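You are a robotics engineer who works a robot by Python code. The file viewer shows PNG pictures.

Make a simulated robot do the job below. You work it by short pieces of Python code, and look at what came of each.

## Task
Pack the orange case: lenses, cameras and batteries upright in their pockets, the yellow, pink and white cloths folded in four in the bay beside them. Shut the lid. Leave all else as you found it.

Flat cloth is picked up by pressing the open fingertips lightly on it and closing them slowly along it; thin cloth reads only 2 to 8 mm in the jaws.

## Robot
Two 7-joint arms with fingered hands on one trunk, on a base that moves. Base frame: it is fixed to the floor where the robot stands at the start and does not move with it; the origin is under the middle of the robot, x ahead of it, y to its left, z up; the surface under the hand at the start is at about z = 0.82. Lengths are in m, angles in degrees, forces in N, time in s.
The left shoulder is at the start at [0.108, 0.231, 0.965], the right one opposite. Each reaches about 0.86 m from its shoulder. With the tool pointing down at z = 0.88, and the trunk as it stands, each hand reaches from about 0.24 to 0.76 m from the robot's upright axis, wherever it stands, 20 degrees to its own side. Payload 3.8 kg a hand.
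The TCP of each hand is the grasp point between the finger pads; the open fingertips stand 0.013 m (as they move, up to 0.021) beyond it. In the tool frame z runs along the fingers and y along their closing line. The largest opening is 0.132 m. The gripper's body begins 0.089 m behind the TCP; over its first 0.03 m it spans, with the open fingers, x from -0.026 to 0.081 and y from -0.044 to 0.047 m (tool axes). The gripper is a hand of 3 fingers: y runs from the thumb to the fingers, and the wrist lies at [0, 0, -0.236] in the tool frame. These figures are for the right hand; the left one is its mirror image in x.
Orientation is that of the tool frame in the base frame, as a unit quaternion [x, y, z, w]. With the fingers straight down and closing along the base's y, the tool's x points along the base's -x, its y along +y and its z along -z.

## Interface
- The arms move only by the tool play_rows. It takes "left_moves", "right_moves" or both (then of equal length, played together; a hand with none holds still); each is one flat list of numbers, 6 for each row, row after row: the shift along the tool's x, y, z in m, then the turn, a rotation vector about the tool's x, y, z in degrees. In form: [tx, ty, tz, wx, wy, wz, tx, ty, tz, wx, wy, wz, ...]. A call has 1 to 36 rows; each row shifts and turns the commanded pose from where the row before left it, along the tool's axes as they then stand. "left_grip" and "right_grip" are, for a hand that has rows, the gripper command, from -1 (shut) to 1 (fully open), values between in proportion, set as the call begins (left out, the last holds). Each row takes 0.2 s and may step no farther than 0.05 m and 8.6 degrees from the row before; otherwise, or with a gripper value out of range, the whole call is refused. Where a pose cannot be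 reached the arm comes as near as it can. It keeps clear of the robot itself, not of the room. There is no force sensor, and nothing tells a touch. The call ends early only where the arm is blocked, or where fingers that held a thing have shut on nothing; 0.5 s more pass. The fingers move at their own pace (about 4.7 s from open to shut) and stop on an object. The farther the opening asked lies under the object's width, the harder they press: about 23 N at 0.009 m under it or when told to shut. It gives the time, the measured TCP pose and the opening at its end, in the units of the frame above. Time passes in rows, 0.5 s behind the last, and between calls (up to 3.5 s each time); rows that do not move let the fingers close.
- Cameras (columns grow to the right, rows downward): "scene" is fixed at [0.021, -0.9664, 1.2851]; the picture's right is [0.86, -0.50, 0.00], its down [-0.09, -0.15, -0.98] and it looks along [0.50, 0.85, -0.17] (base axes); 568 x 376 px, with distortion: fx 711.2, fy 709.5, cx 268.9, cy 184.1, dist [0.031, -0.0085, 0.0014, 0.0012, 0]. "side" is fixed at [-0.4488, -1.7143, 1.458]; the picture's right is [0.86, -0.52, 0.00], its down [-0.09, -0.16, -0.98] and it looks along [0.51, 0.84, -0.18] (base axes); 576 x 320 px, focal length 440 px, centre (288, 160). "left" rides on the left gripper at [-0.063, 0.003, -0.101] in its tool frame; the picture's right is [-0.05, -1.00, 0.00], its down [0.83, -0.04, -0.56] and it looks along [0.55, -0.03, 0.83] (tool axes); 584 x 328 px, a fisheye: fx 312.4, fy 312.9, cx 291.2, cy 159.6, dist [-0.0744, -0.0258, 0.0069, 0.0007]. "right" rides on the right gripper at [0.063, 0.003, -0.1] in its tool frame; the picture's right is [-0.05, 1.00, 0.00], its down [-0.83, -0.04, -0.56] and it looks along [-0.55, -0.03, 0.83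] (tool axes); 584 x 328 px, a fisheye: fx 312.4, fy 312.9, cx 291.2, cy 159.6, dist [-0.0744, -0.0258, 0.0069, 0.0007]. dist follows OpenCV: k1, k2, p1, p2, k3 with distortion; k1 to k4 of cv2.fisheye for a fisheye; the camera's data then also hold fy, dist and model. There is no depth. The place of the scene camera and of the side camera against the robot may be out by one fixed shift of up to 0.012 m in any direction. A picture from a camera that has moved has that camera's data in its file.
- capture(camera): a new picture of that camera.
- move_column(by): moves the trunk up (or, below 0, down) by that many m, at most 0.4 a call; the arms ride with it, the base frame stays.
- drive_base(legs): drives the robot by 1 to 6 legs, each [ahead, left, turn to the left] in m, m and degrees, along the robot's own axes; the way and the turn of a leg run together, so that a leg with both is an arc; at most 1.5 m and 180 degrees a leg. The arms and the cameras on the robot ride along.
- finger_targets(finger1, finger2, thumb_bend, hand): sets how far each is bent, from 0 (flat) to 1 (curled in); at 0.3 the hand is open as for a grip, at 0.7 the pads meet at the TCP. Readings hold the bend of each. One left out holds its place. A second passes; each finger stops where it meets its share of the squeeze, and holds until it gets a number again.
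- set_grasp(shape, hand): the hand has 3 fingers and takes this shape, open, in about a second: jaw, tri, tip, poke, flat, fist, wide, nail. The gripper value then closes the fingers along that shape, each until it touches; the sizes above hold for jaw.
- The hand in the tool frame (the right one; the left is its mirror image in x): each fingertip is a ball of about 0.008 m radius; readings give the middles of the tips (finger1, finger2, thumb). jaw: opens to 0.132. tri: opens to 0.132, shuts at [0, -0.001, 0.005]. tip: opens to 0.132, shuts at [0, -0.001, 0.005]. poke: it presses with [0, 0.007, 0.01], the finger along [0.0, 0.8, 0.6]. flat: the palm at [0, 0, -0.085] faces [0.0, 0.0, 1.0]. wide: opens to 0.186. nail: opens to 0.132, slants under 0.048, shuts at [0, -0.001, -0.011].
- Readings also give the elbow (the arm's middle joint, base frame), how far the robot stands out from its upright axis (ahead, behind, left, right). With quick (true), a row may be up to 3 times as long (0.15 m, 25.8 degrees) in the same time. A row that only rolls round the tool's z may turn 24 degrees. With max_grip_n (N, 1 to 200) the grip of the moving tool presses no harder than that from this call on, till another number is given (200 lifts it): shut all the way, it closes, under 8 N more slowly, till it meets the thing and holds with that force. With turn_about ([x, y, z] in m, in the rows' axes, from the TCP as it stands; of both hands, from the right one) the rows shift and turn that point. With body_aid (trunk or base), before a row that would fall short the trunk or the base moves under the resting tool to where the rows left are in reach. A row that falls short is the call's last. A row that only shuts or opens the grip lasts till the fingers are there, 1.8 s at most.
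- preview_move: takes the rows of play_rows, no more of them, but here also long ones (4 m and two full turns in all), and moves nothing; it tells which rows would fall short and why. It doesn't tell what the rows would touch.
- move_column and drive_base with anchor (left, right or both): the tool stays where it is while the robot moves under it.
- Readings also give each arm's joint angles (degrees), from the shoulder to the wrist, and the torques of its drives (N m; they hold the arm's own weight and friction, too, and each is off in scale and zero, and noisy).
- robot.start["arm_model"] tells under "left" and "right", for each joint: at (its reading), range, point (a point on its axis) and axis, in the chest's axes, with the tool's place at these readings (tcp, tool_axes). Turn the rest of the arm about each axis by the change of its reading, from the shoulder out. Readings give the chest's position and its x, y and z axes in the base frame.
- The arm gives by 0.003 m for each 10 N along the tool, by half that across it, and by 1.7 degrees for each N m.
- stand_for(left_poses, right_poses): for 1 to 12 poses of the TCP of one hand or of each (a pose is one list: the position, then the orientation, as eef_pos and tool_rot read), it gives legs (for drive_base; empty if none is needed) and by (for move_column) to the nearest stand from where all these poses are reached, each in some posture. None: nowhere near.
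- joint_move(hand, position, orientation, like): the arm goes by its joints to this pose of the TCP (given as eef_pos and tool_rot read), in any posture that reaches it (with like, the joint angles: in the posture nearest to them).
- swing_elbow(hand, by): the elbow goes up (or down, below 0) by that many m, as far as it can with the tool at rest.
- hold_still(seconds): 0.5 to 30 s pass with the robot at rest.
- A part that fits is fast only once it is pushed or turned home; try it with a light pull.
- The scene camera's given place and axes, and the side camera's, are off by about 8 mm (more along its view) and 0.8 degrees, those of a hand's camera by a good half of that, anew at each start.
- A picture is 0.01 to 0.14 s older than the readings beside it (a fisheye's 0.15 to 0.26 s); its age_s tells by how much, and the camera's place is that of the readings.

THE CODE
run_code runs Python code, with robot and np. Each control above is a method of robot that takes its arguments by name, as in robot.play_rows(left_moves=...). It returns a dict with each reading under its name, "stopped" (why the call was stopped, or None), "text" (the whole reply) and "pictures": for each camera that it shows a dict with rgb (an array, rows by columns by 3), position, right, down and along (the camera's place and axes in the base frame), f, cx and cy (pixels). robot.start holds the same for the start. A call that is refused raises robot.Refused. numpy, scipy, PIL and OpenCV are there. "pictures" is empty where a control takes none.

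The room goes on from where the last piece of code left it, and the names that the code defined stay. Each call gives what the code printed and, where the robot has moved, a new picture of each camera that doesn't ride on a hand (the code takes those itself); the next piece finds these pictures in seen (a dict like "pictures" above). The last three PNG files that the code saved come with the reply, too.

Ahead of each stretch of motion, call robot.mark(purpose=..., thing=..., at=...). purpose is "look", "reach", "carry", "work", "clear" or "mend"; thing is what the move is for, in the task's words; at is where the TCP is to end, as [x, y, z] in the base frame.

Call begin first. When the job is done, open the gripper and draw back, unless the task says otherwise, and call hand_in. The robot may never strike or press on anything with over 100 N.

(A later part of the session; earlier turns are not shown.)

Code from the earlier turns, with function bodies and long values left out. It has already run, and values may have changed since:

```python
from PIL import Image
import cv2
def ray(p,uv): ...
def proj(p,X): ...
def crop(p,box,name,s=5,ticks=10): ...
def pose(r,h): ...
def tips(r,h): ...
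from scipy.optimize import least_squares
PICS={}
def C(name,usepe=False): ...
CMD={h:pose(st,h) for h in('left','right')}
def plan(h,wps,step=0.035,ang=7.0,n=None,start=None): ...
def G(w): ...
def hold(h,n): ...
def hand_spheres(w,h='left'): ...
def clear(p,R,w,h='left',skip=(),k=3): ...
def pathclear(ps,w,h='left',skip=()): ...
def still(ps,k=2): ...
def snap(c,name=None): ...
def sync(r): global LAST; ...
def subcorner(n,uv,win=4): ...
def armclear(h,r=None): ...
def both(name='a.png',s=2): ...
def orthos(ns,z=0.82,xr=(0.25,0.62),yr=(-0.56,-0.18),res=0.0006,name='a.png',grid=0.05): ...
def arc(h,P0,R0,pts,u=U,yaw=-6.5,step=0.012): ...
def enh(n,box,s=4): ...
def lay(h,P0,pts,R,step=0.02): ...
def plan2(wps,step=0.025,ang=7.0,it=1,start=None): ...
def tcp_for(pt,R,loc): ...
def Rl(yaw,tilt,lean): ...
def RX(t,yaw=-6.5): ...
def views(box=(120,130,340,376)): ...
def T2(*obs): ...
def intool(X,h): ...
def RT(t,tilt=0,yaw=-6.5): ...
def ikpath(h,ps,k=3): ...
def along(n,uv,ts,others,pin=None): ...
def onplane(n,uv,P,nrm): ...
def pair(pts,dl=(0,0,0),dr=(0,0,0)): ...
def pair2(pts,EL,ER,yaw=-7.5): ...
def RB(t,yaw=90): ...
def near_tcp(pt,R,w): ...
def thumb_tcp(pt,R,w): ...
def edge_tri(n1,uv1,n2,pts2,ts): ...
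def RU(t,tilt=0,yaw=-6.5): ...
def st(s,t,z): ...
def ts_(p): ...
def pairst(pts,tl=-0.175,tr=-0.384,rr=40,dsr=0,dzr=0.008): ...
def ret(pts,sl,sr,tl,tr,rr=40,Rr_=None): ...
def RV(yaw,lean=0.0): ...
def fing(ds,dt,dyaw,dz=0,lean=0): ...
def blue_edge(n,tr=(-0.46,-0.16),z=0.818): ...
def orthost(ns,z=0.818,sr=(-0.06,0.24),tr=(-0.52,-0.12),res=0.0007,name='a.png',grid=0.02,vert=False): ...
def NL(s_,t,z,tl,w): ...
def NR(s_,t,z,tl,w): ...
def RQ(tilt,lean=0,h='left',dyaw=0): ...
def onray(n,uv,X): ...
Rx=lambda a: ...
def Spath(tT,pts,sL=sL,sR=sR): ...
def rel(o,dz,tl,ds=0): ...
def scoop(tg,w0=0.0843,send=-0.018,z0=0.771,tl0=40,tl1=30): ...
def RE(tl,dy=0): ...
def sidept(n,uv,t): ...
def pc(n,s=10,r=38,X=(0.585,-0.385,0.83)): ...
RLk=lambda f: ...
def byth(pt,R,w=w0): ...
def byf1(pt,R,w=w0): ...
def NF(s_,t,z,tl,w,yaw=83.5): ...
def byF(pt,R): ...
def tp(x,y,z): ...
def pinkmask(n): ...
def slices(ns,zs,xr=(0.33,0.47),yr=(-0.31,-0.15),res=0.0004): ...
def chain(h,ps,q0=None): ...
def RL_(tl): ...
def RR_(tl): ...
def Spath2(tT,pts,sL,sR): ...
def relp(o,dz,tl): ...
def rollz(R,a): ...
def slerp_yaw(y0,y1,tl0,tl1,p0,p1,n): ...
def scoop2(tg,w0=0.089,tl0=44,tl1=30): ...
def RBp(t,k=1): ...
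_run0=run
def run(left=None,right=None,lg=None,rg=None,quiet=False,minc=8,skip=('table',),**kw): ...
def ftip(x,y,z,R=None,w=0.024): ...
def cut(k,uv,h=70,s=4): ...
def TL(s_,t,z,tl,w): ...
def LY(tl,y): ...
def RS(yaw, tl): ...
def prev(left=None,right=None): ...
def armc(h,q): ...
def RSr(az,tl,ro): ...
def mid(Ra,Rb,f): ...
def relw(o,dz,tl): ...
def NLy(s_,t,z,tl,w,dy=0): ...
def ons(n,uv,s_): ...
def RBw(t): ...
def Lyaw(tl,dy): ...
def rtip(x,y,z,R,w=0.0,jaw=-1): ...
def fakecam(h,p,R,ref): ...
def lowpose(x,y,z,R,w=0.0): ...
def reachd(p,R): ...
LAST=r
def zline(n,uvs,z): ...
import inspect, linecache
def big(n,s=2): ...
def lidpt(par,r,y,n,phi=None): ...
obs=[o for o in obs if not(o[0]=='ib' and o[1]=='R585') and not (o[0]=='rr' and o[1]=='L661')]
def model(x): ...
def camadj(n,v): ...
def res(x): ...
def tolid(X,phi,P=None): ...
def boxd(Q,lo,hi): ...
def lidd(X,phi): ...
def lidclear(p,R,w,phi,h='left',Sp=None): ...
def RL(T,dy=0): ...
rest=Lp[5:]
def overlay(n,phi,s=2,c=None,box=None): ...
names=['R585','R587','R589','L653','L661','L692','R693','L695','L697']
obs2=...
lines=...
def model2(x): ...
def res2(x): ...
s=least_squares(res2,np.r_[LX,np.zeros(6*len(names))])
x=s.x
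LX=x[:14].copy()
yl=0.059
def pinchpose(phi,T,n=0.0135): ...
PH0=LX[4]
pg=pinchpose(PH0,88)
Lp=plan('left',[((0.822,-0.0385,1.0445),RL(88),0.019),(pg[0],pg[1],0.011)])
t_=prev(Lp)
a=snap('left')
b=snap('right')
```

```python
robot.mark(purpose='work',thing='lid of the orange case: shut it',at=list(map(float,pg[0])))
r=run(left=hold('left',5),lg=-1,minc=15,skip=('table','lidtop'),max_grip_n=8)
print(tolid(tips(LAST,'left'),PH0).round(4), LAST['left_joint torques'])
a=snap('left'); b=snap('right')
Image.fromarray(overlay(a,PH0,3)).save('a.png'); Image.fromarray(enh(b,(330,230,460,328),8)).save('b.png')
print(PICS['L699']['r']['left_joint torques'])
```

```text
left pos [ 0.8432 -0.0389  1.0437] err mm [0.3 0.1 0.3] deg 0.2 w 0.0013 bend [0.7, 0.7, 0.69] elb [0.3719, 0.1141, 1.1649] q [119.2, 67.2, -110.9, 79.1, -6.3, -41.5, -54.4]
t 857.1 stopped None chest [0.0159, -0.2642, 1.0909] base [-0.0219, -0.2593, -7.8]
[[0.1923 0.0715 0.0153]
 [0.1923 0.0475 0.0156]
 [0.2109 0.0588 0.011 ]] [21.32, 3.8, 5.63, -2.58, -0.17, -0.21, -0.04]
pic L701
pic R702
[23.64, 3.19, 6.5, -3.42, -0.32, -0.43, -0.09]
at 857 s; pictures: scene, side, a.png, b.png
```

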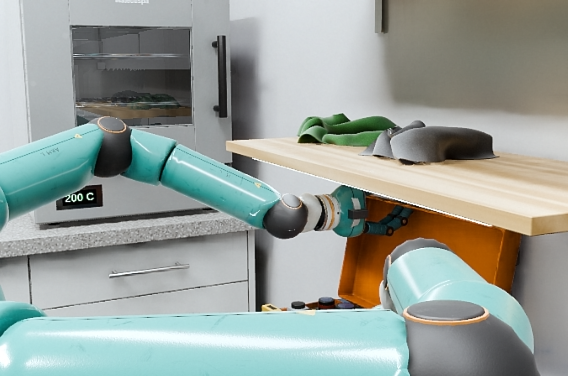

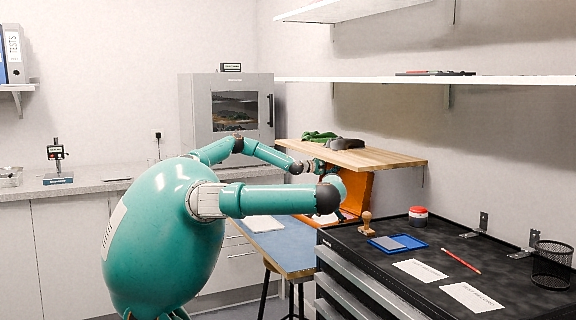

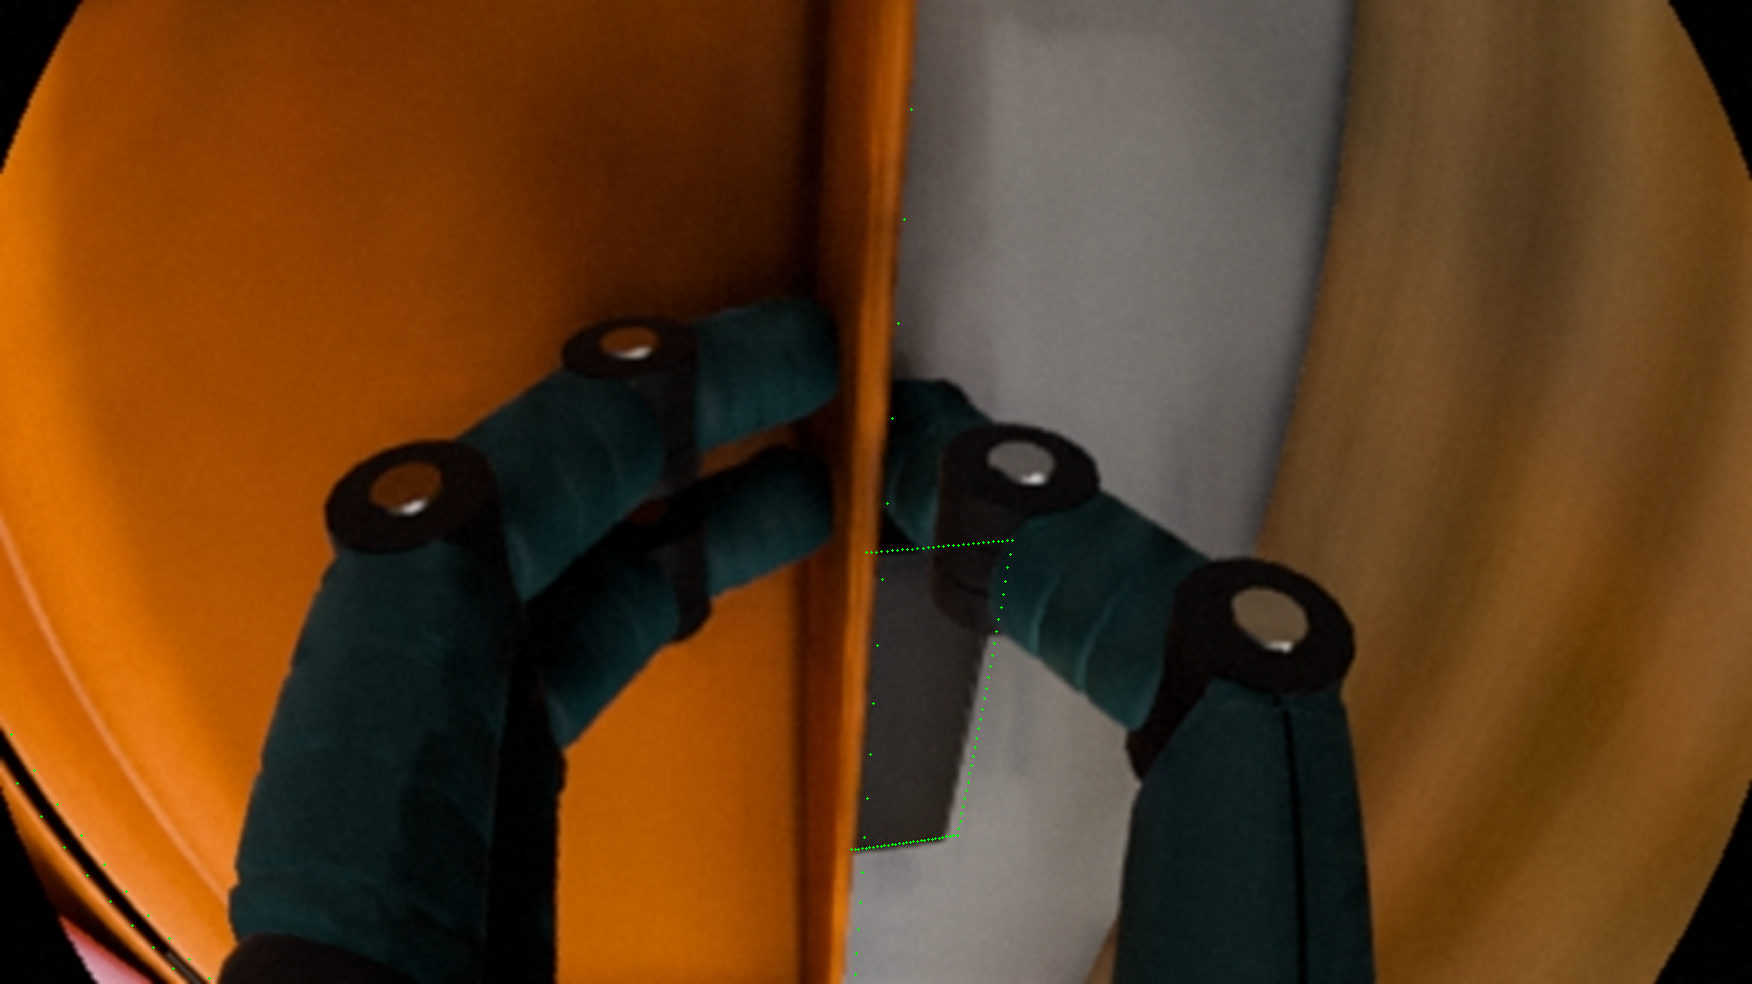

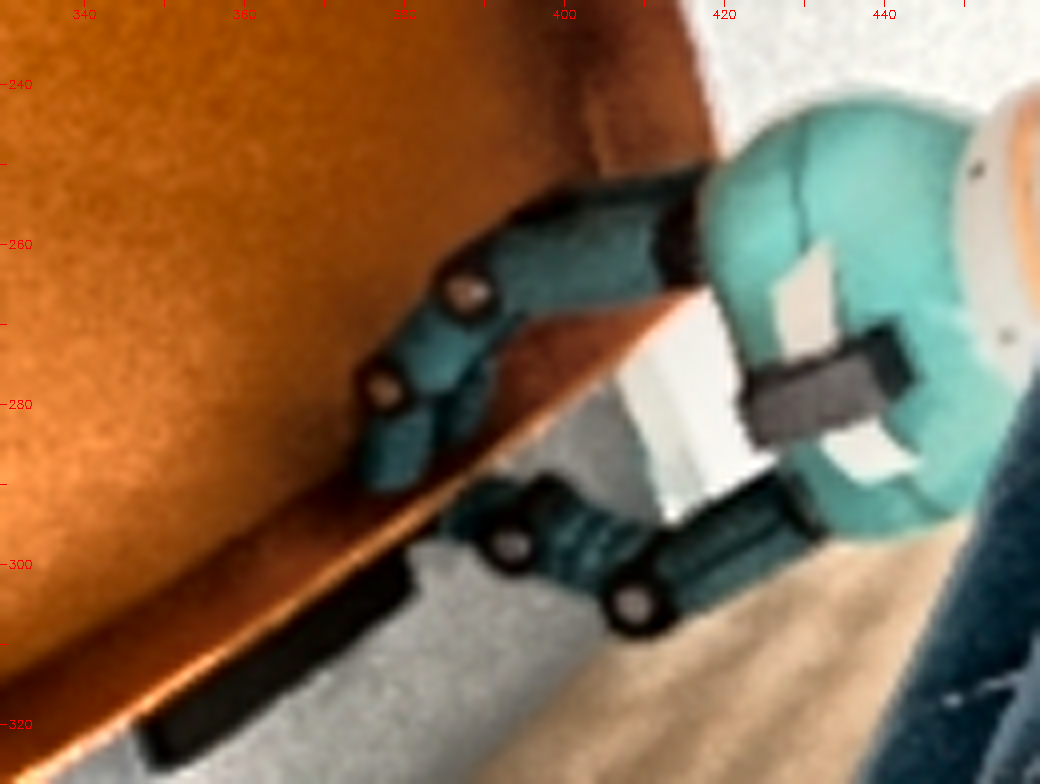

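```python
def pinchpose(phi,T,n=0.0135):
    R=RL(T); return lidpt(LX,LX[5]-0.0021,yl,n,phi)-R.apply([0,0,0.0045]),R
Lp=[pinchpose(ph,T) for ph,T in ((101.3,88.3),(98.5,89),(95,90),(91.5,91))]
print(pathclear(Lp,0.003,'left',('table','lidtop')))
t_=prev(Lp); print(t_[:40]); assert t_.startswith('every row')
robot.mark(purpose='work',thing='lid of the orange case: shut it',at=list(map(float,Lp[-1][0])))
r=run(left=still(Lp,1),lg=-1,minc=15,skip=('table','lidtop'))
print(tolid(tips(LAST,'left'),91.5).round(4), LAST['left_joint torques'],armclear('left'))
a=snap('left'); b=snap('right')
Image.fromarray(overlay(a,91.5,2)).save('a.png'); Image.fromarray(overlay(b,91.5,2)).save('b.png')
def flow(n1,n2,pts,hw=9):
    g1=cv2.cvtColor(PICS[n1]['rgb'].astype(np.uint8),cv2.COLOR_RGB2GRAY); g2=cv2.cvtColor(PICS[n2]['rgb'].astype(np.uint8),cv2.COLOR_RGB2GRAY)
    p0=np.array(pts,np.float32).reshape(-1,1,2); p1,st_,_=cv2.calcOpticalFlowPyrLK(g1,g2,p0,None,winSize=(2*hw+1,2*hw+1),maxLevel=1)
    return (p1-p0).reshape(-1,2).round(1).tolist()
print(flow('R702',b,[(312,56),(221,179),(412,115),(466,88),(474,2)]), pose(LAST,'right')[0], pose(PICS['R702']['r'],'right')[0])
```

```text
[('shelf', 26.3), ('strip', 33.0), ('lidL', 61.1), ('items', 115.7)]
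every row is in reach
left fingertips at
left pos [ 0.8038 -0.0382  1.0512] err mm [-0.2 -0.2  0.1] deg 0.3 w 0.001 bend [0.7, 0.7, 0.69] elb [0.355, 0.1389, 1.1699] q [119.3, 72.7, -110.0, 91.0, -9.7, -49.5, -54.4]
t 858.3 stopped None chest [0.0159, -0.264, 1.0908] base [-0.0219, -0.2593, -7.8]
[[0.1921 0.0712 0.0137]
 [0.1922 0.0472 0.0139]
 [0.2095 0.0585 0.0123]] [20.67, 3.12, 7.18, -2.24, -0.57, -0.4, -0.01] {'shelf': 0.045}
pic L703
pic R704
[[0.699999988079071, -0.699999988079071], [-1.399999976158142, 1.0], [-0.30000001192092896, 0.30000001192092896], [1.7000000476837158, 0.6000000238418579], [0.800000011920929, 0.800000011920929]] [ 0.5458 -0.3445  0.9146] [ 0.5458 -0.3447  0.9145]
at 858 s; pictures: scene, side, a.png, b.png
```

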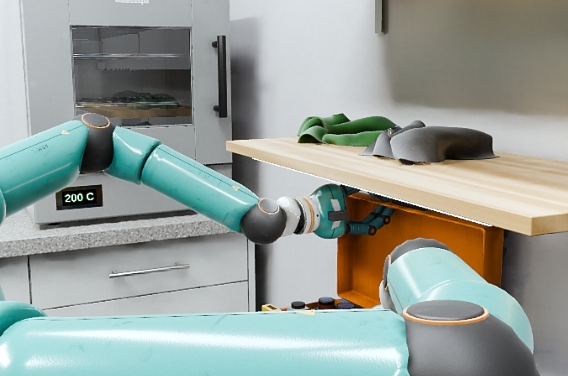

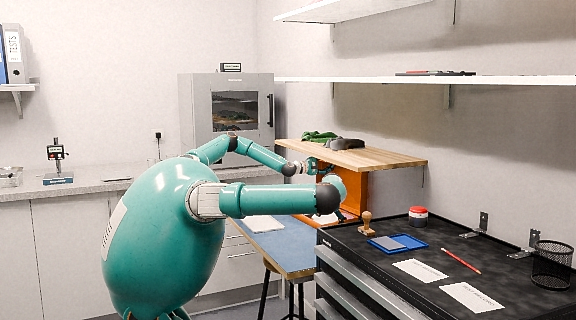

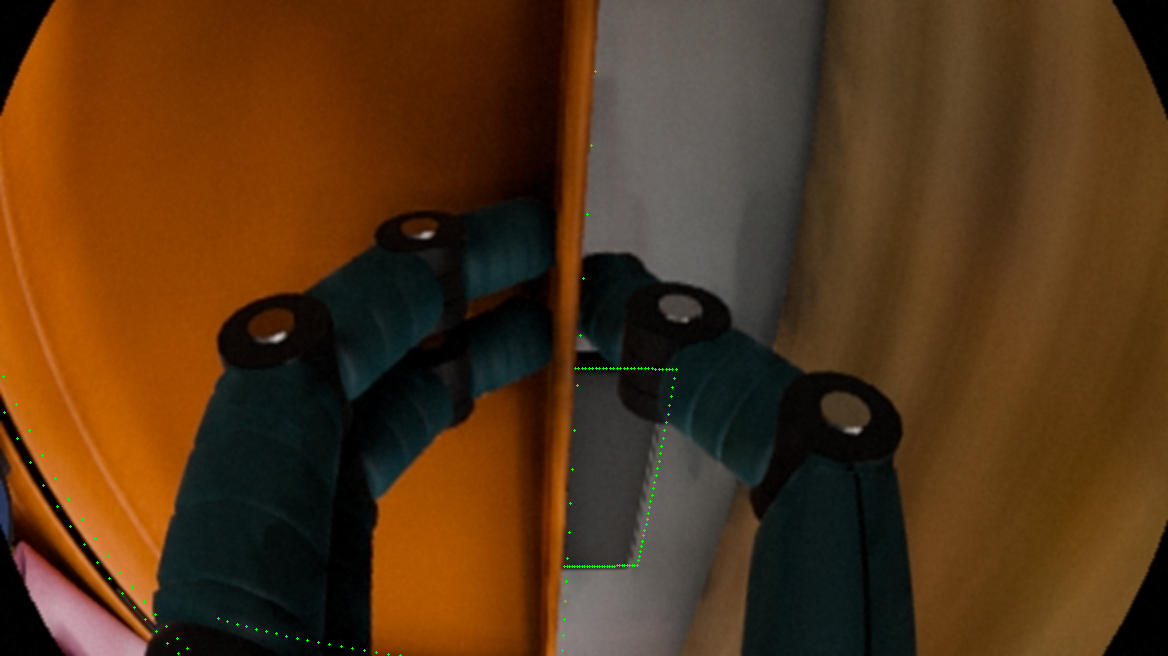

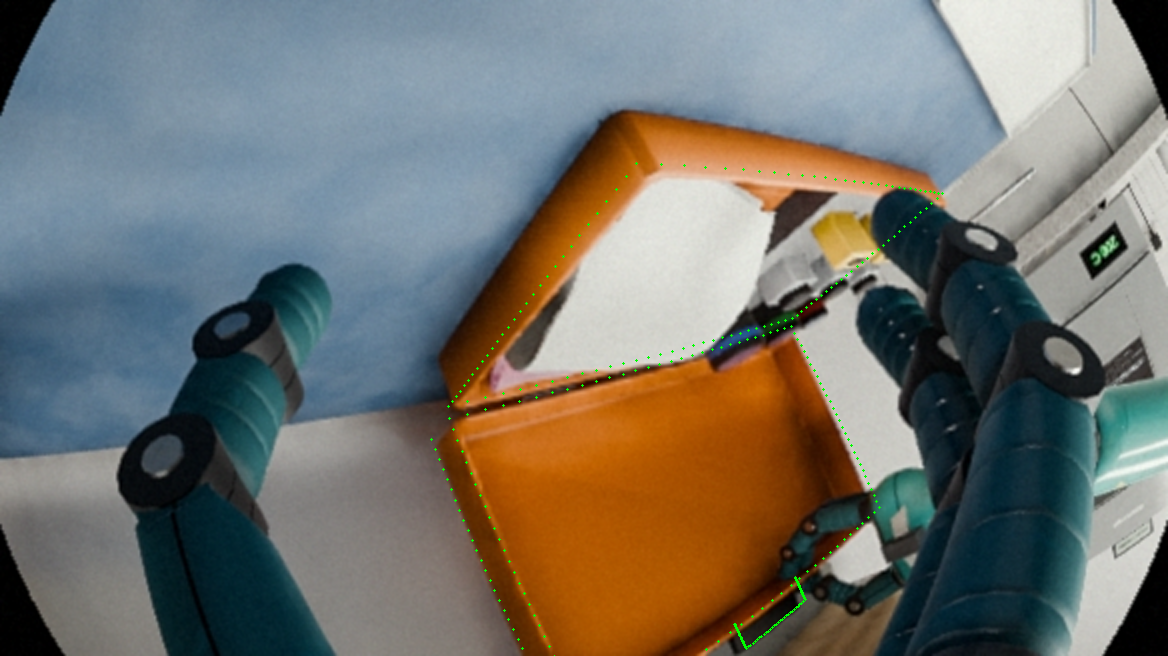

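```python
Lp=[pinchpose(ph,T) for ph,T in ((88.5,91.5),(84,92),(79,92),(74,92),(69,92),(64.5,91.5),(60.5,90.5),(58,90))]
print(pathclear(Lp,0.003,'left',('table','lidtop')),lidclear(*Lp[-1],0.005,58))
t_=prev(Lp); print(t_[:40]); assert t_.startswith('every row')
robot.mark(purpose='work',thing='lid of the orange case: shut it',at=list(map(float,Lp[-1][0])))
r=run(left=still(Lp,1),lg=-1,minc=15,skip=('table','lidtop'))
print(tolid(tips(LAST,'left'),58).round(4), LAST['left_joint torques'],armclear('left'))
a=snap('left'); b=snap('right')
Image.fromarray(overlay(a,58,3)).save('a.png'); Image.fromarray(overlay(b,58,2)).save('b.png')
print(flow('R702',b,[(312,56),(221,179),(412,115),(466,88),(474,2)]))
```

```text
[('shelf', 26.0), ('strip', 30.9), ('items', 95.7), ('lidL', 98.6)] {'wall': -0.9, 'plate': 8.5, 'tab': 6.2}
every row is in reach
left fingertips at
left pos [ 0.6899 -0.0358  1.0292] err mm [-0.6 -0.5  0.9] deg 0.5 w 0.0 bend [0.69, 0.69, 0.7] elb [0.3119, 0.19, 1.1741] q [117.9, 84.3, -111.5, 118.5, -13.3, -66.0, -57.0]
t 860.2 stopped None chest [0.0151, -0.2643, 1.0922] base [-0.0219, -0.2593, -7.8]
[[0.193  0.0702 0.0096]
 [0.1929 0.0468 0.0108]
 [0.2088 0.0581 0.0171]] [13.77, 2.4, 5.54, -1.31, -0.15, -0.26, -0.03] {}
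pic L705
pic R706
[[0.10000000149011612, -0.30000001192092896], [-0.20000000298023224, -0.10000000149011612], [-0.4000000059604645, 0.20000000298023224], [1.5, 0.5], [-0.10000000149011612, 0.4000000059604645]]
at 860 s; pictures: scene, side, a.png, b.png
```

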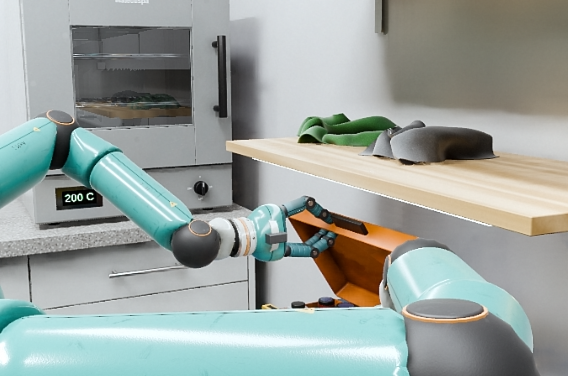

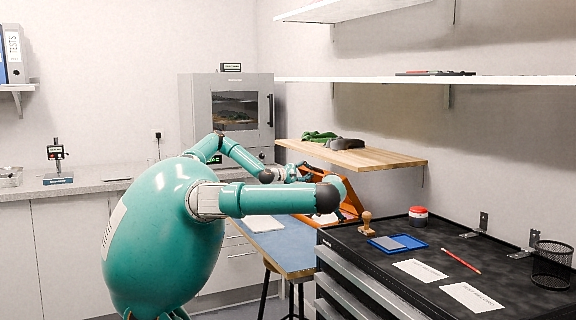

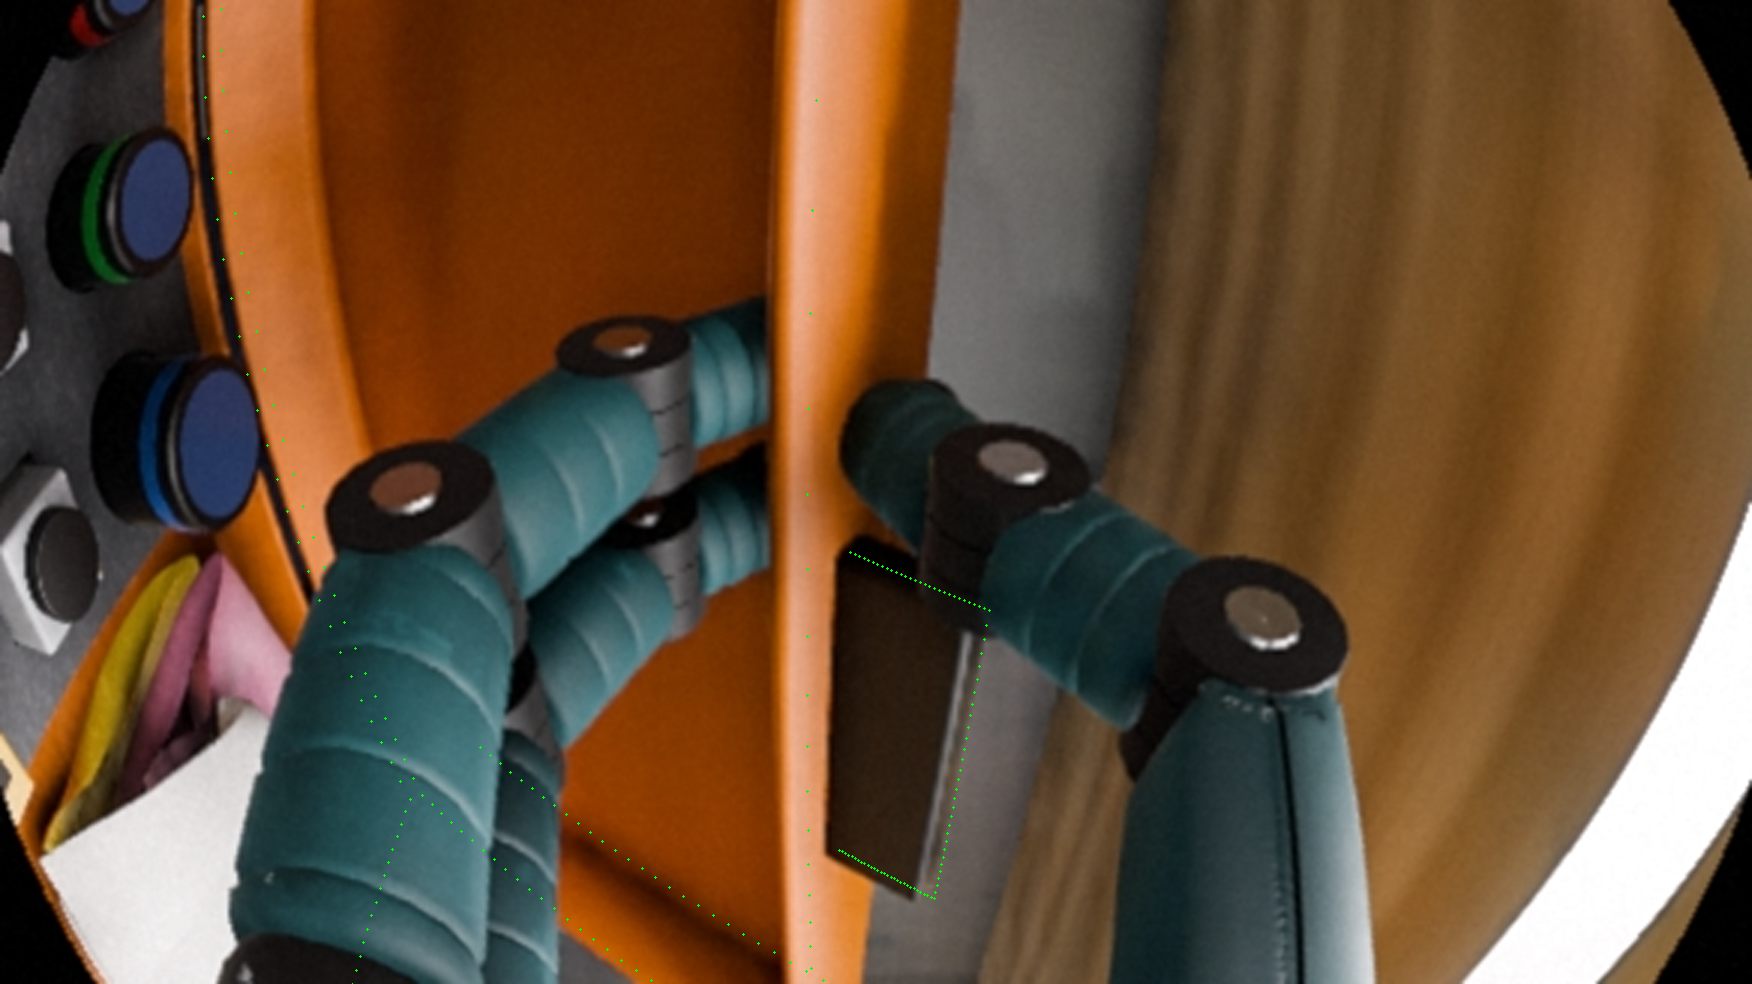

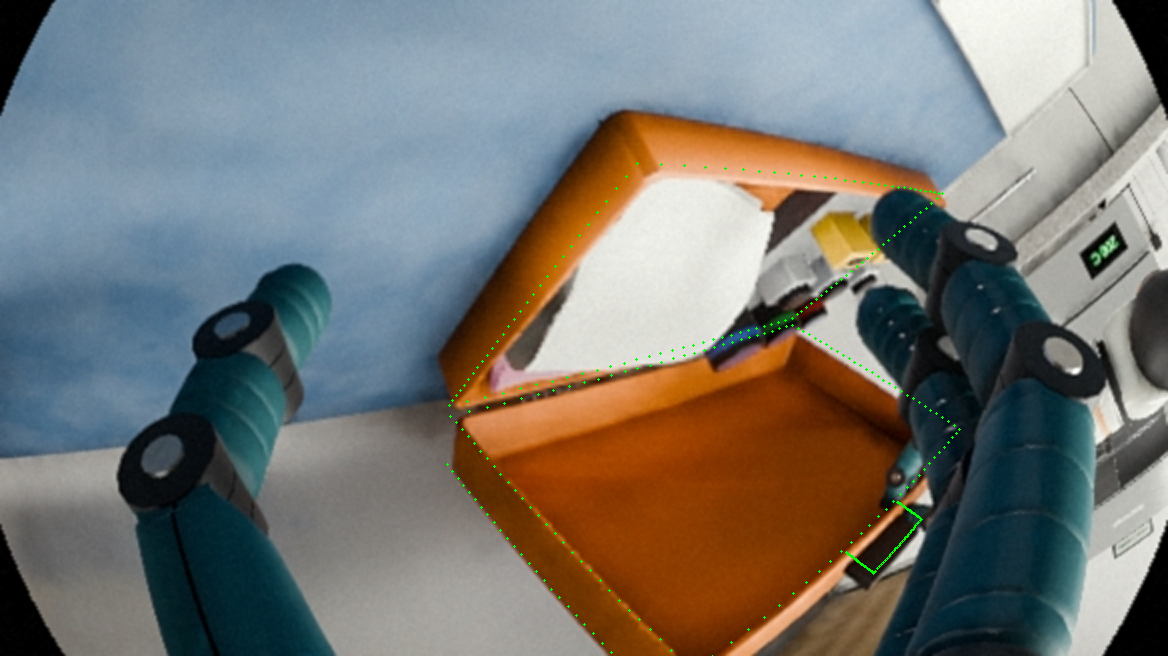

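```python
r=robot.finger_targets(thumb_bend=0.35,hand='left'); sync(r); print(r['text'][:300])
print(LAST['left_bend'],tolid(tips(LAST,'left'),58).round(4), intool(tips(LAST,'left'),'left'), LAST['left_joint torques'])
a=snap('left'); b=snap('right')
Image.fromarray(overlay(a,58,3)).save('a.png'); Image.fromarray(overlay(b,58,2)).save('b.png')
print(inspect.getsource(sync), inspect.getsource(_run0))
```

```text
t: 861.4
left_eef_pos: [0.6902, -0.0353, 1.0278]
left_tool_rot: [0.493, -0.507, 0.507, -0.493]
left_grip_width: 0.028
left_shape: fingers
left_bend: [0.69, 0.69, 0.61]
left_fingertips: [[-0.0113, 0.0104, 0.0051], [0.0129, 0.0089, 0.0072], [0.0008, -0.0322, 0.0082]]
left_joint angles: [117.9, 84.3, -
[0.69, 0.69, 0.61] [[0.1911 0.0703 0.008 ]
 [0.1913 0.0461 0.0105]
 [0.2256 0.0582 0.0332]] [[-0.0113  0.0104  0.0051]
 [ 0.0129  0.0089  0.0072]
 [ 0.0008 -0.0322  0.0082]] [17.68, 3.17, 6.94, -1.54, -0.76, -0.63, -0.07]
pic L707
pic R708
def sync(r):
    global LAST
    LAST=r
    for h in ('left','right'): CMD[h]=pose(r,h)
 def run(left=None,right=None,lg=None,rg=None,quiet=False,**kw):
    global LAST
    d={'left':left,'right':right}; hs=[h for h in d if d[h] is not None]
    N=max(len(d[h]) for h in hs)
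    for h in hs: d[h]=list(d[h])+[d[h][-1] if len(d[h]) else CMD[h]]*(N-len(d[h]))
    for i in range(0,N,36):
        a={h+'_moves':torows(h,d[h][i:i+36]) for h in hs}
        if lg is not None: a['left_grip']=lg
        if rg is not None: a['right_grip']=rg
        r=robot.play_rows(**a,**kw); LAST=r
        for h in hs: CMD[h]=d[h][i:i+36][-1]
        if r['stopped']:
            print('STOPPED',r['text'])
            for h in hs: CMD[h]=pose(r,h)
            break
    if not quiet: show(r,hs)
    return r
at 861 s; pictures: scene, side, a.png, b.png
```

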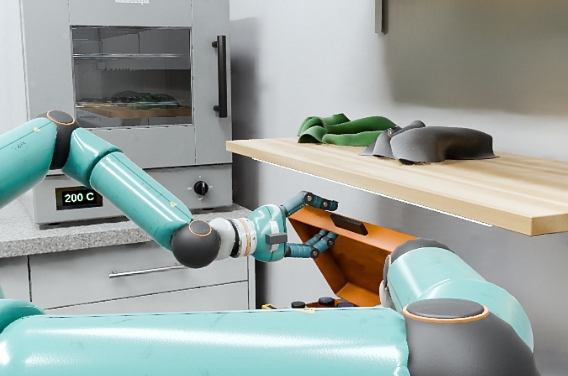

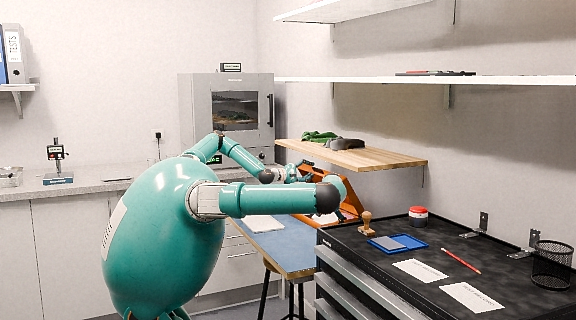

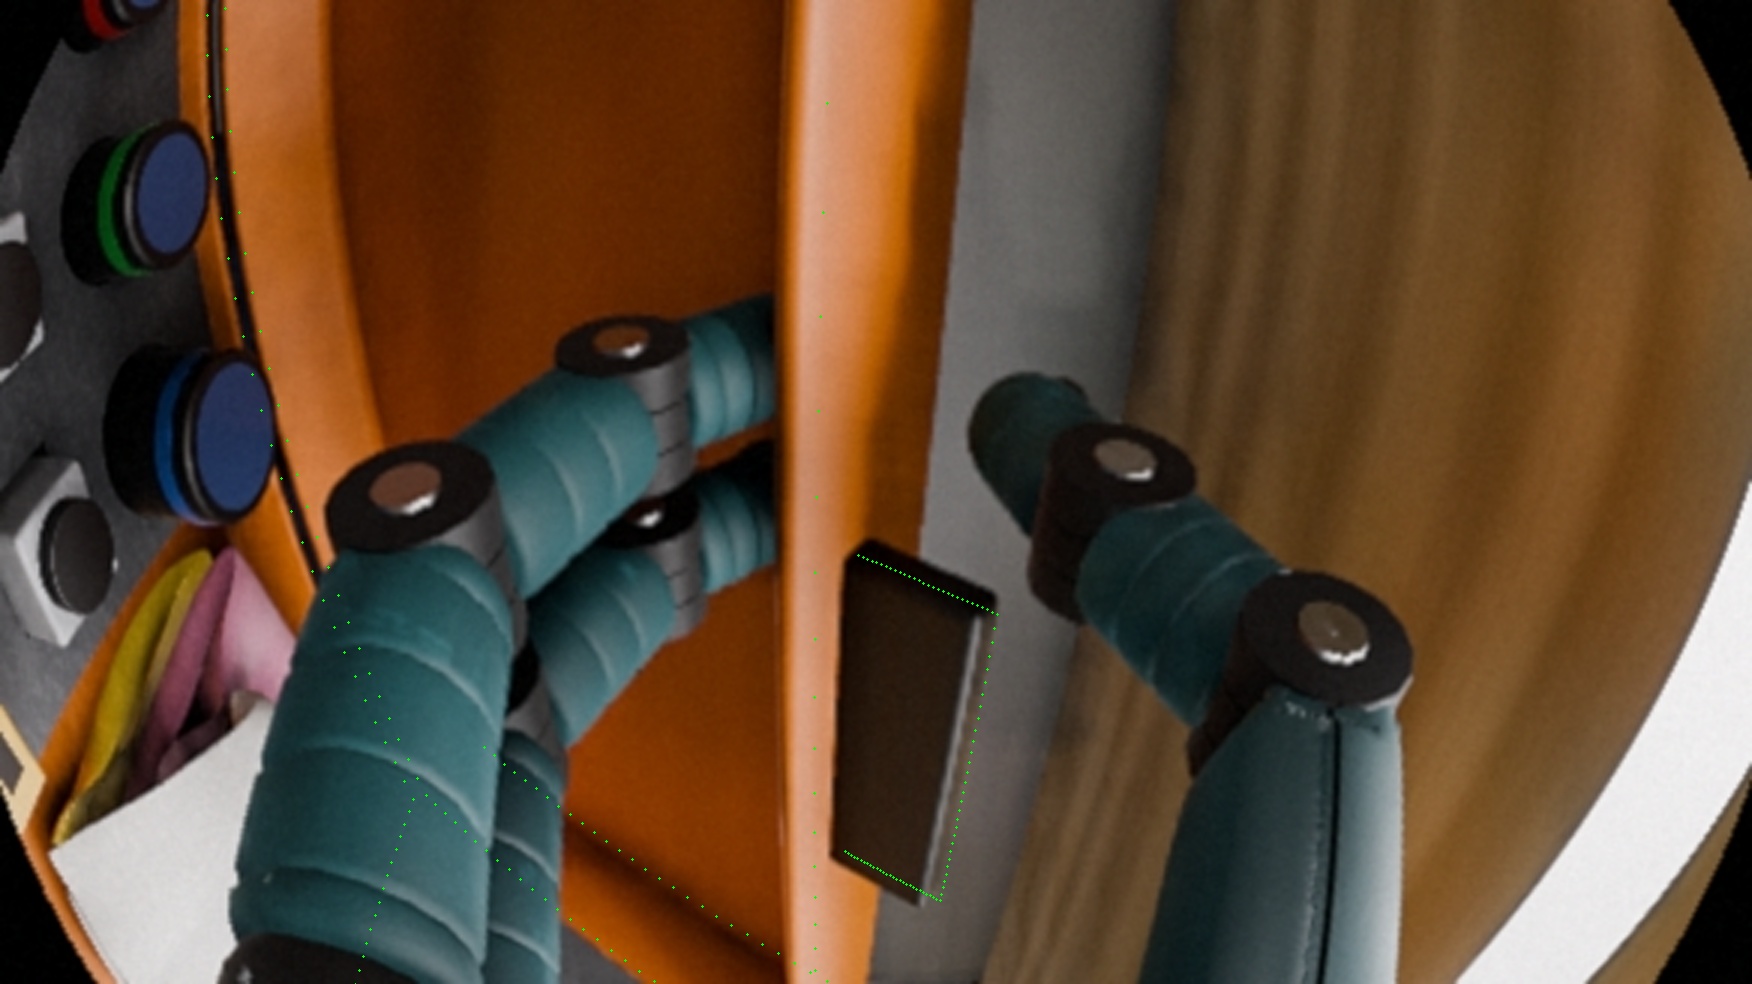

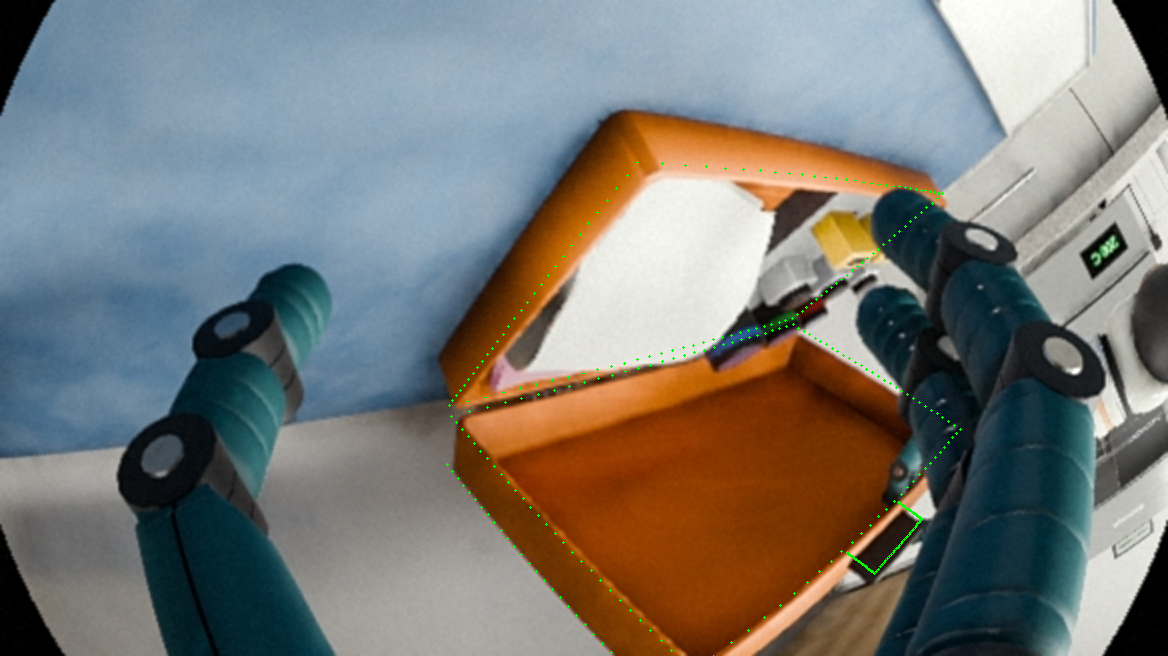

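```python
r_=robot.capture(camera='left'); print({k:r_[k] for k in r_ if k in('t','left_bend','left_fingertips','left_grip_width','left_shape','left_eef_pos')}, list(r_.keys()))
def asym(wf,wt):
    A=hand_spheres(wf,'left').copy(); B=hand_spheres(wt,'left'); A[36:54]=B[36:54]; return A
ftl=np.array([0,0.0095,0.006])
def restpose(phi,T,r_,n,y):
    R=RL(T); return lidpt(LX,r_,y,n,phi)-R.apply(ftl),R
def phirest(p,R,Sp,ph0):
    X=np.array(p)+R.apply(Sp[:36,:3])
    for ph in np.arange(ph0,-0.01,-0.1):
        d={k:(v-Sp[:36,3]).min() for k,v in lidd(X,ph).items()}
        k=min(d,key=d.get)
        if d[k]<-0.0012: return round(ph,1),k
    return 0,None
print(tolid(Lp[-1][0]+Lp[-1][1].apply(ftl),58))
seq=[(56,87,0.190,0.010,0.055),(53,82,0.189,0.009,0.047),(50,77,0.188,0.008,0.038),(47,72,0.188,0.007,0.030)]
for s_ in seq:
    p,R=restpose(*s_); Sp=asym(0.003,0.048)
    print(p.round(3),phirest(p,R,Sp,58),lidclear(p,R,0,s_[0],Sp=Sp[36:]),'stay',lidclear(p,R,0,58,Sp=Sp[36:]),tolid(p+R.apply([0,-0.032,0.008]),58).round(3),clear(p,R,0.12,'left',('table','lidtop'),2))
```

```text
{} ['stopped', 'text', 'taken', 'pictures']
[[0.1917 0.059  0.0097]]
[ 0.686 -0.039  1.024] (np.float64(50.7), 'plate') {'wall': 13.7, 'plate': 13.7, 'tab': 10.9} stay {'wall': 14.7, 'plate': 16.1, 'tab': 8.5} [[0.223 0.055 0.029]] [('strip', 32.4), ('shelf', 35.3)]
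[ 0.678 -0.047  1.018] (np.float64(47.4), 'wall') {'wall': 9.1, 'plate': 9.1, 'tab': 6.8} stay {'wall': 11.5, 'plate': 17.2, 'tab': -0.3} [[0.22  0.047 0.021]] [('strip', 35.4), ('shelf', 42.5)]
[ 0.671 -0.056  1.011] (np.float64(46.8), 'wall') {'wall': 4.2, 'plate': 4.2, 'tab': 7.1} stay {'wall': 7.4, 'plate': 20.4, 'tab': -5.9} [[0.215 0.038 0.013]] [('strip', 39.3), ('shelf', 49.3)]
[ 0.663 -0.064  1.004] (np.float64(46.0), 'wall') {'wall': 0.7, 'plate': 0.7, 'tab': 10.6} stay {'wall': 3.5, 'plate': 26.0, 'tab': 2.3} [[0.211 0.03  0.004]] [('strip', 43.2), ('items', 51.1)]
at 861 s; pictures: none, as the robot has not moved
```

```python
CMD['left']=Lp[-1]
seq=[(56.5,88,0.1905,0.010,0.059),(54,85.5,0.1895,0.010,0.059),(52,83,0.189,0.010,0.059)]
Lp=[restpose(*s_) for s_ in seq]
for (p,R),s_ in zip(Lp,seq):
    Sp=asym(0.003,0.048); print(p.round(3),phirest(p,R,Sp,58),lidclear(p,R,0,s_[0],Sp=Sp[36:]),'stay',lidclear(p,R,0,58,Sp=Sp[36:]))
robot.mark(purpose='work',thing='lid of the orange case: shut it',at=list(map(float,Lp[-1][0])))
r=run(left=still(Lp,1),minc=15,skip=('table','lidtop'))
print(LAST['left_bend'],LAST['left_shape'],tolid(tips(LAST,'left'),52).round(4), intool(tips(LAST,'left'),'left'), LAST['left_joint torques'])
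a=snap('left'); b=snap('right')
Image.fromarray(overlay(a,52,3)).save('a.png'); Image.fromarray(overlay(b,52,2)).save('b.png')
```

```text
[ 0.687 -0.035  1.025] (np.float64(51.2), 'plate') {'wall': 14.8, 'plate': 14.8, 'tab': 14.2} stay {'wall': 15.6, 'plate': 16.6, 'tab': 12.7}
[ 0.681 -0.035  1.02 ] (np.float64(48.7), 'plate') {'wall': 11.7, 'plate': 11.7, 'tab': 14.8} stay {'wall': 13.7, 'plate': 17.6, 'tab': 11.9}
[ 0.677 -0.035  1.016] (np.float64(46.7), 'wall') {'wall': 9.1, 'plate': 9.1, 'tab': 15.7} stay {'wall': 11.9, 'plate': 19.4, 'tab': 11.7}
left pos [ 0.6755 -0.0352  1.0165] err mm [-1.1 -0.2  0.1] deg 0.2 w 0.061 bend [0.69, 0.68, 0.39] elb [0.3012, 0.1971, 1.182] q [120.6, 86.7, -111.8, 122.0, -4.2, -63.1, -62.4]
t 862.7 stopped None chest [0.0154, -0.2642, 1.0922] base [-0.0219, -0.2593, -7.8]
[0.69, 0.68, 0.39] fingers [[0.1904 0.071  0.01  ]
 [0.1891 0.0472 0.0099]
 [0.2448 0.0588 0.0616]] [[-0.0122  0.0086  0.006 ]
 [ 0.0116  0.0095  0.0069]
 [-0.0002 -0.0664  0.0043]] [15.38, 1.68, 6.57, -1.8, -0.67, -0.38, -0.05]
pic L709
pic R710
at 863 s; pictures: scene, side, a.png, b.png
```

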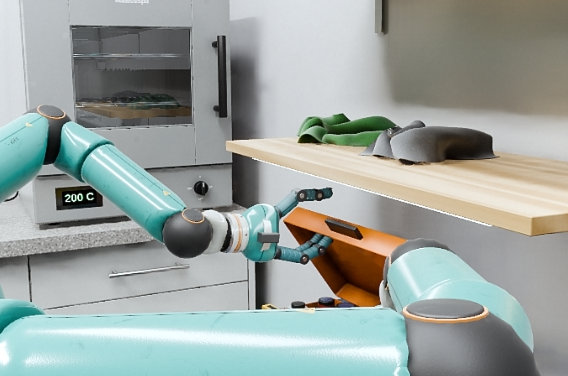

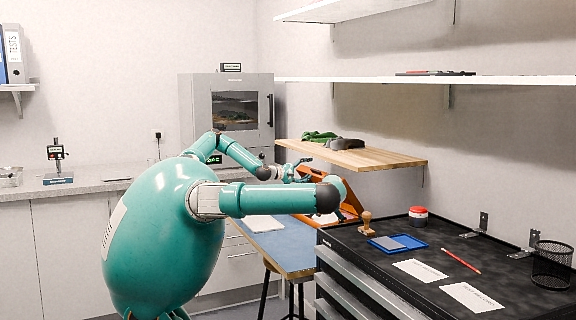

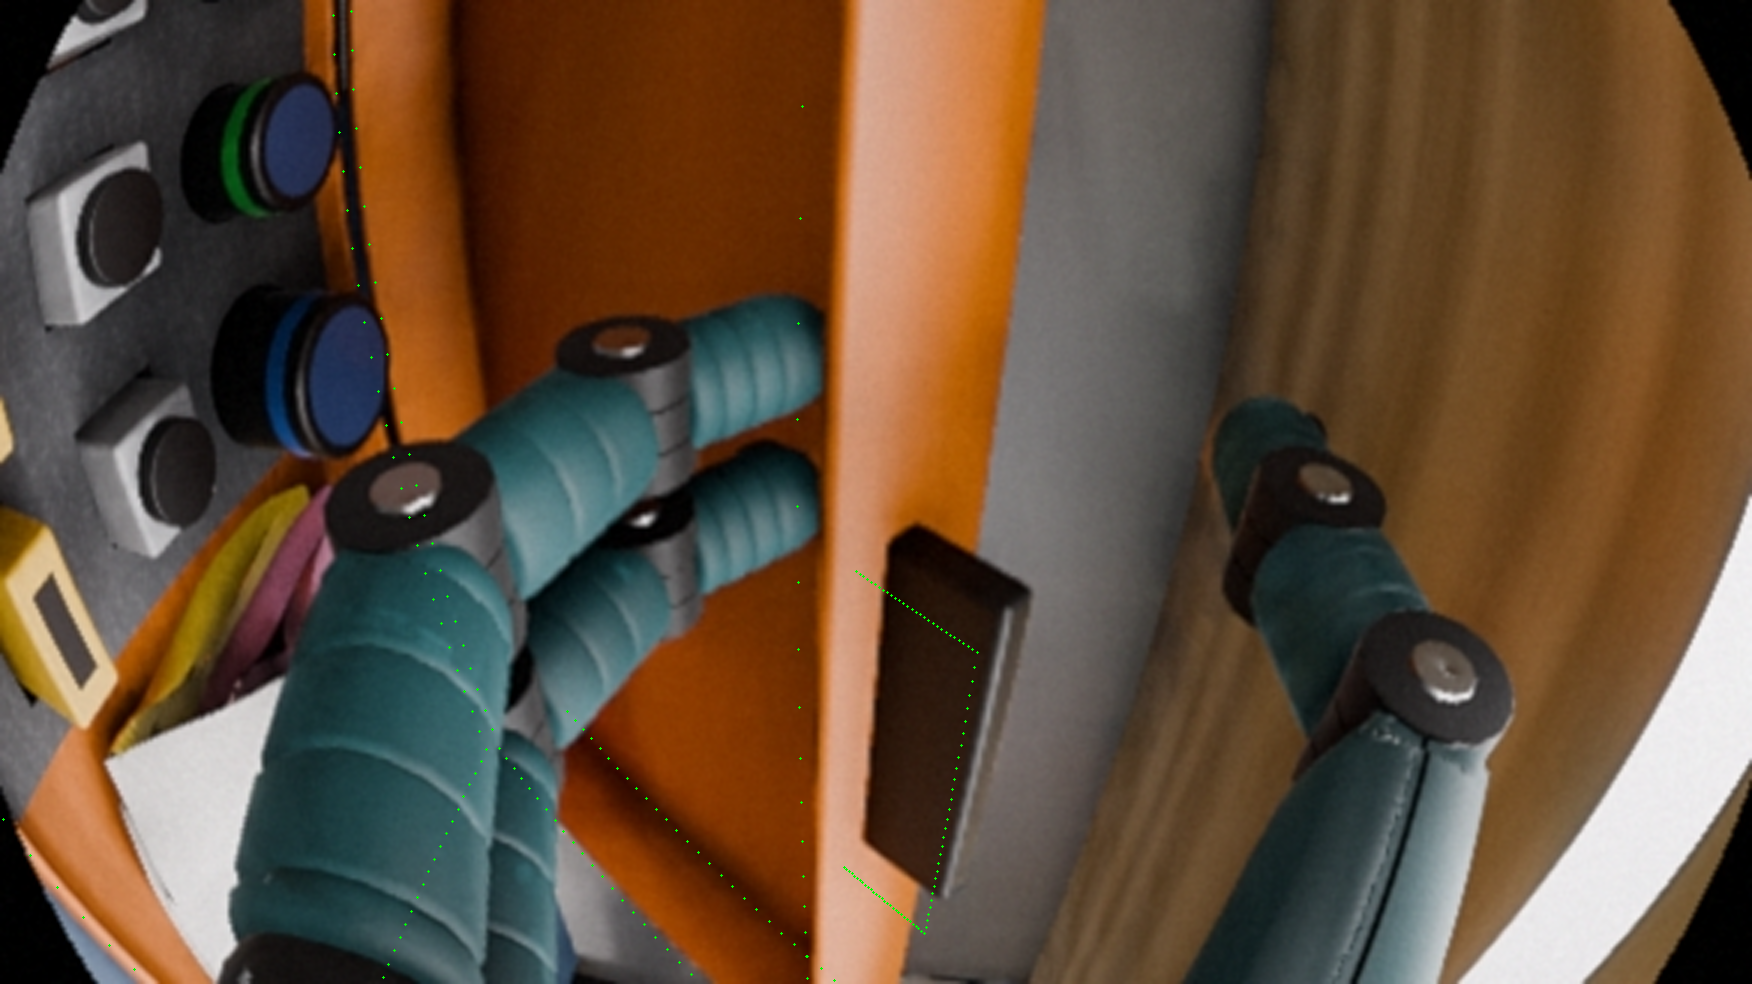

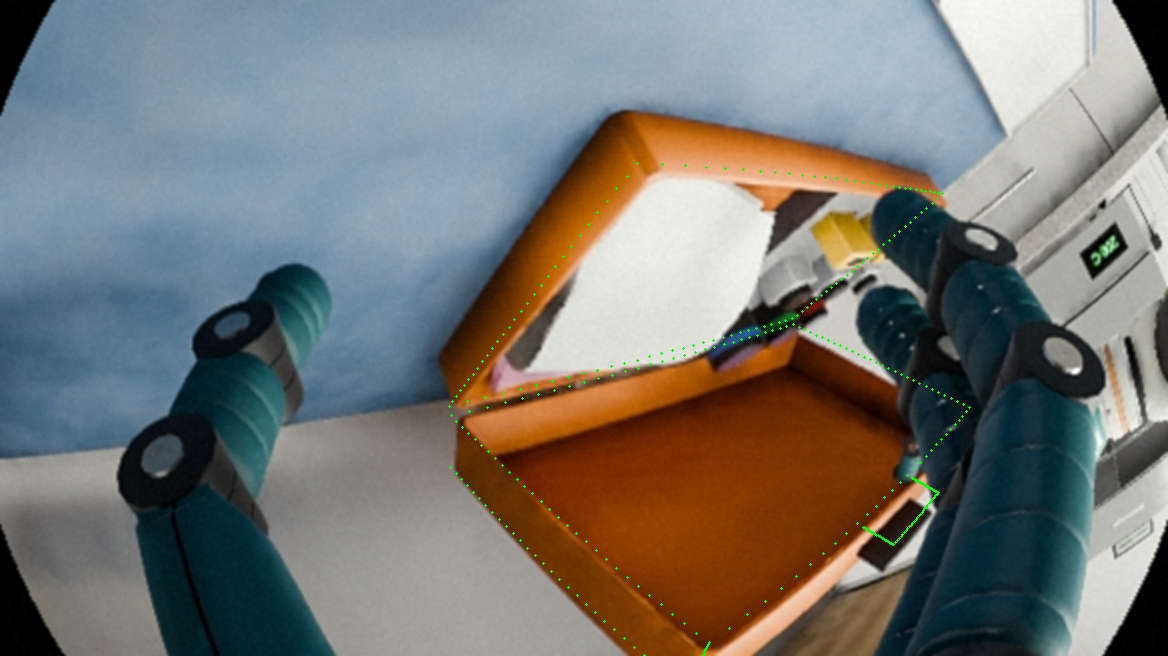

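```python
a2=snap('left'); s2=snap('scene')
def phifit(n,obsl):
    L,Wd,D,r0,th,tw,tn,tt,n0=LX[5:14]
    Pk={'tl':(L+th,tw/2,tn),'tr':(L+th,-tw/2,tn),'bl':(L,tw/2,tn),'br':(L,-tw/2,tn),'tlb':(L+th,tw/2,tn+tt),'blb':(L,tw/2,tn+tt)}
    def f(v): return np.concatenate([np.ravel(proj(C(n),lidpt(LX,Pk[k][0]+v[1]*0.001,Pk[k][1]+v[2]*0.001,Pk[k][2],v[0])))-np.array(uv) for k,uv in obsl]+[v[1:]/3])
    s=least_squares(f,[50,0,0]); print(n,s.x.round(1),s.fun.round(1)); return s.x
phifit('L707',[('bl',(281.5,185.5)),('tl',(326,206)),('br',(277.5,285)),('tr',(306,301.5))])
phifit('L709',[('bl',(296,181.5)),('tl',(337,203.5)),('br',(288,279)),('tr',(314,298.5))])
print(flow('L709',a2,[(305,175),(343,197),(288,279),(314,298),(260,60)],6))
Image.fromarray(np.hstack([crop(PICS['L709'],(250,150,370,320),None,6),crop(PICS[a2],(250,150,370,320),None,6)])).save('a.png')
Image.fromarray(crop(PICS[s2],(230,170,430,310),None,7)).save('b.png')
```

```text
pic L711
pic S712
L707 [57.4 -1.7  0. ] [-1.5  0.3 -0.   0.1 -0.4 -0.3  2.6 -0.  -0.6  0. ]
L709 [54.6 -1.9 -1.3] [-0.5 -0.9 -1.2  0.6  0.5 -0.1  2.   0.4 -0.6 -0.4]
[[0.0, 0.0], [-0.0, 0.0], [0.0, -0.0], [0.0, -0.0], [3.0999999046325684, -0.8999999761581421]]
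at 863 s; pictures: a.png, b.png
```

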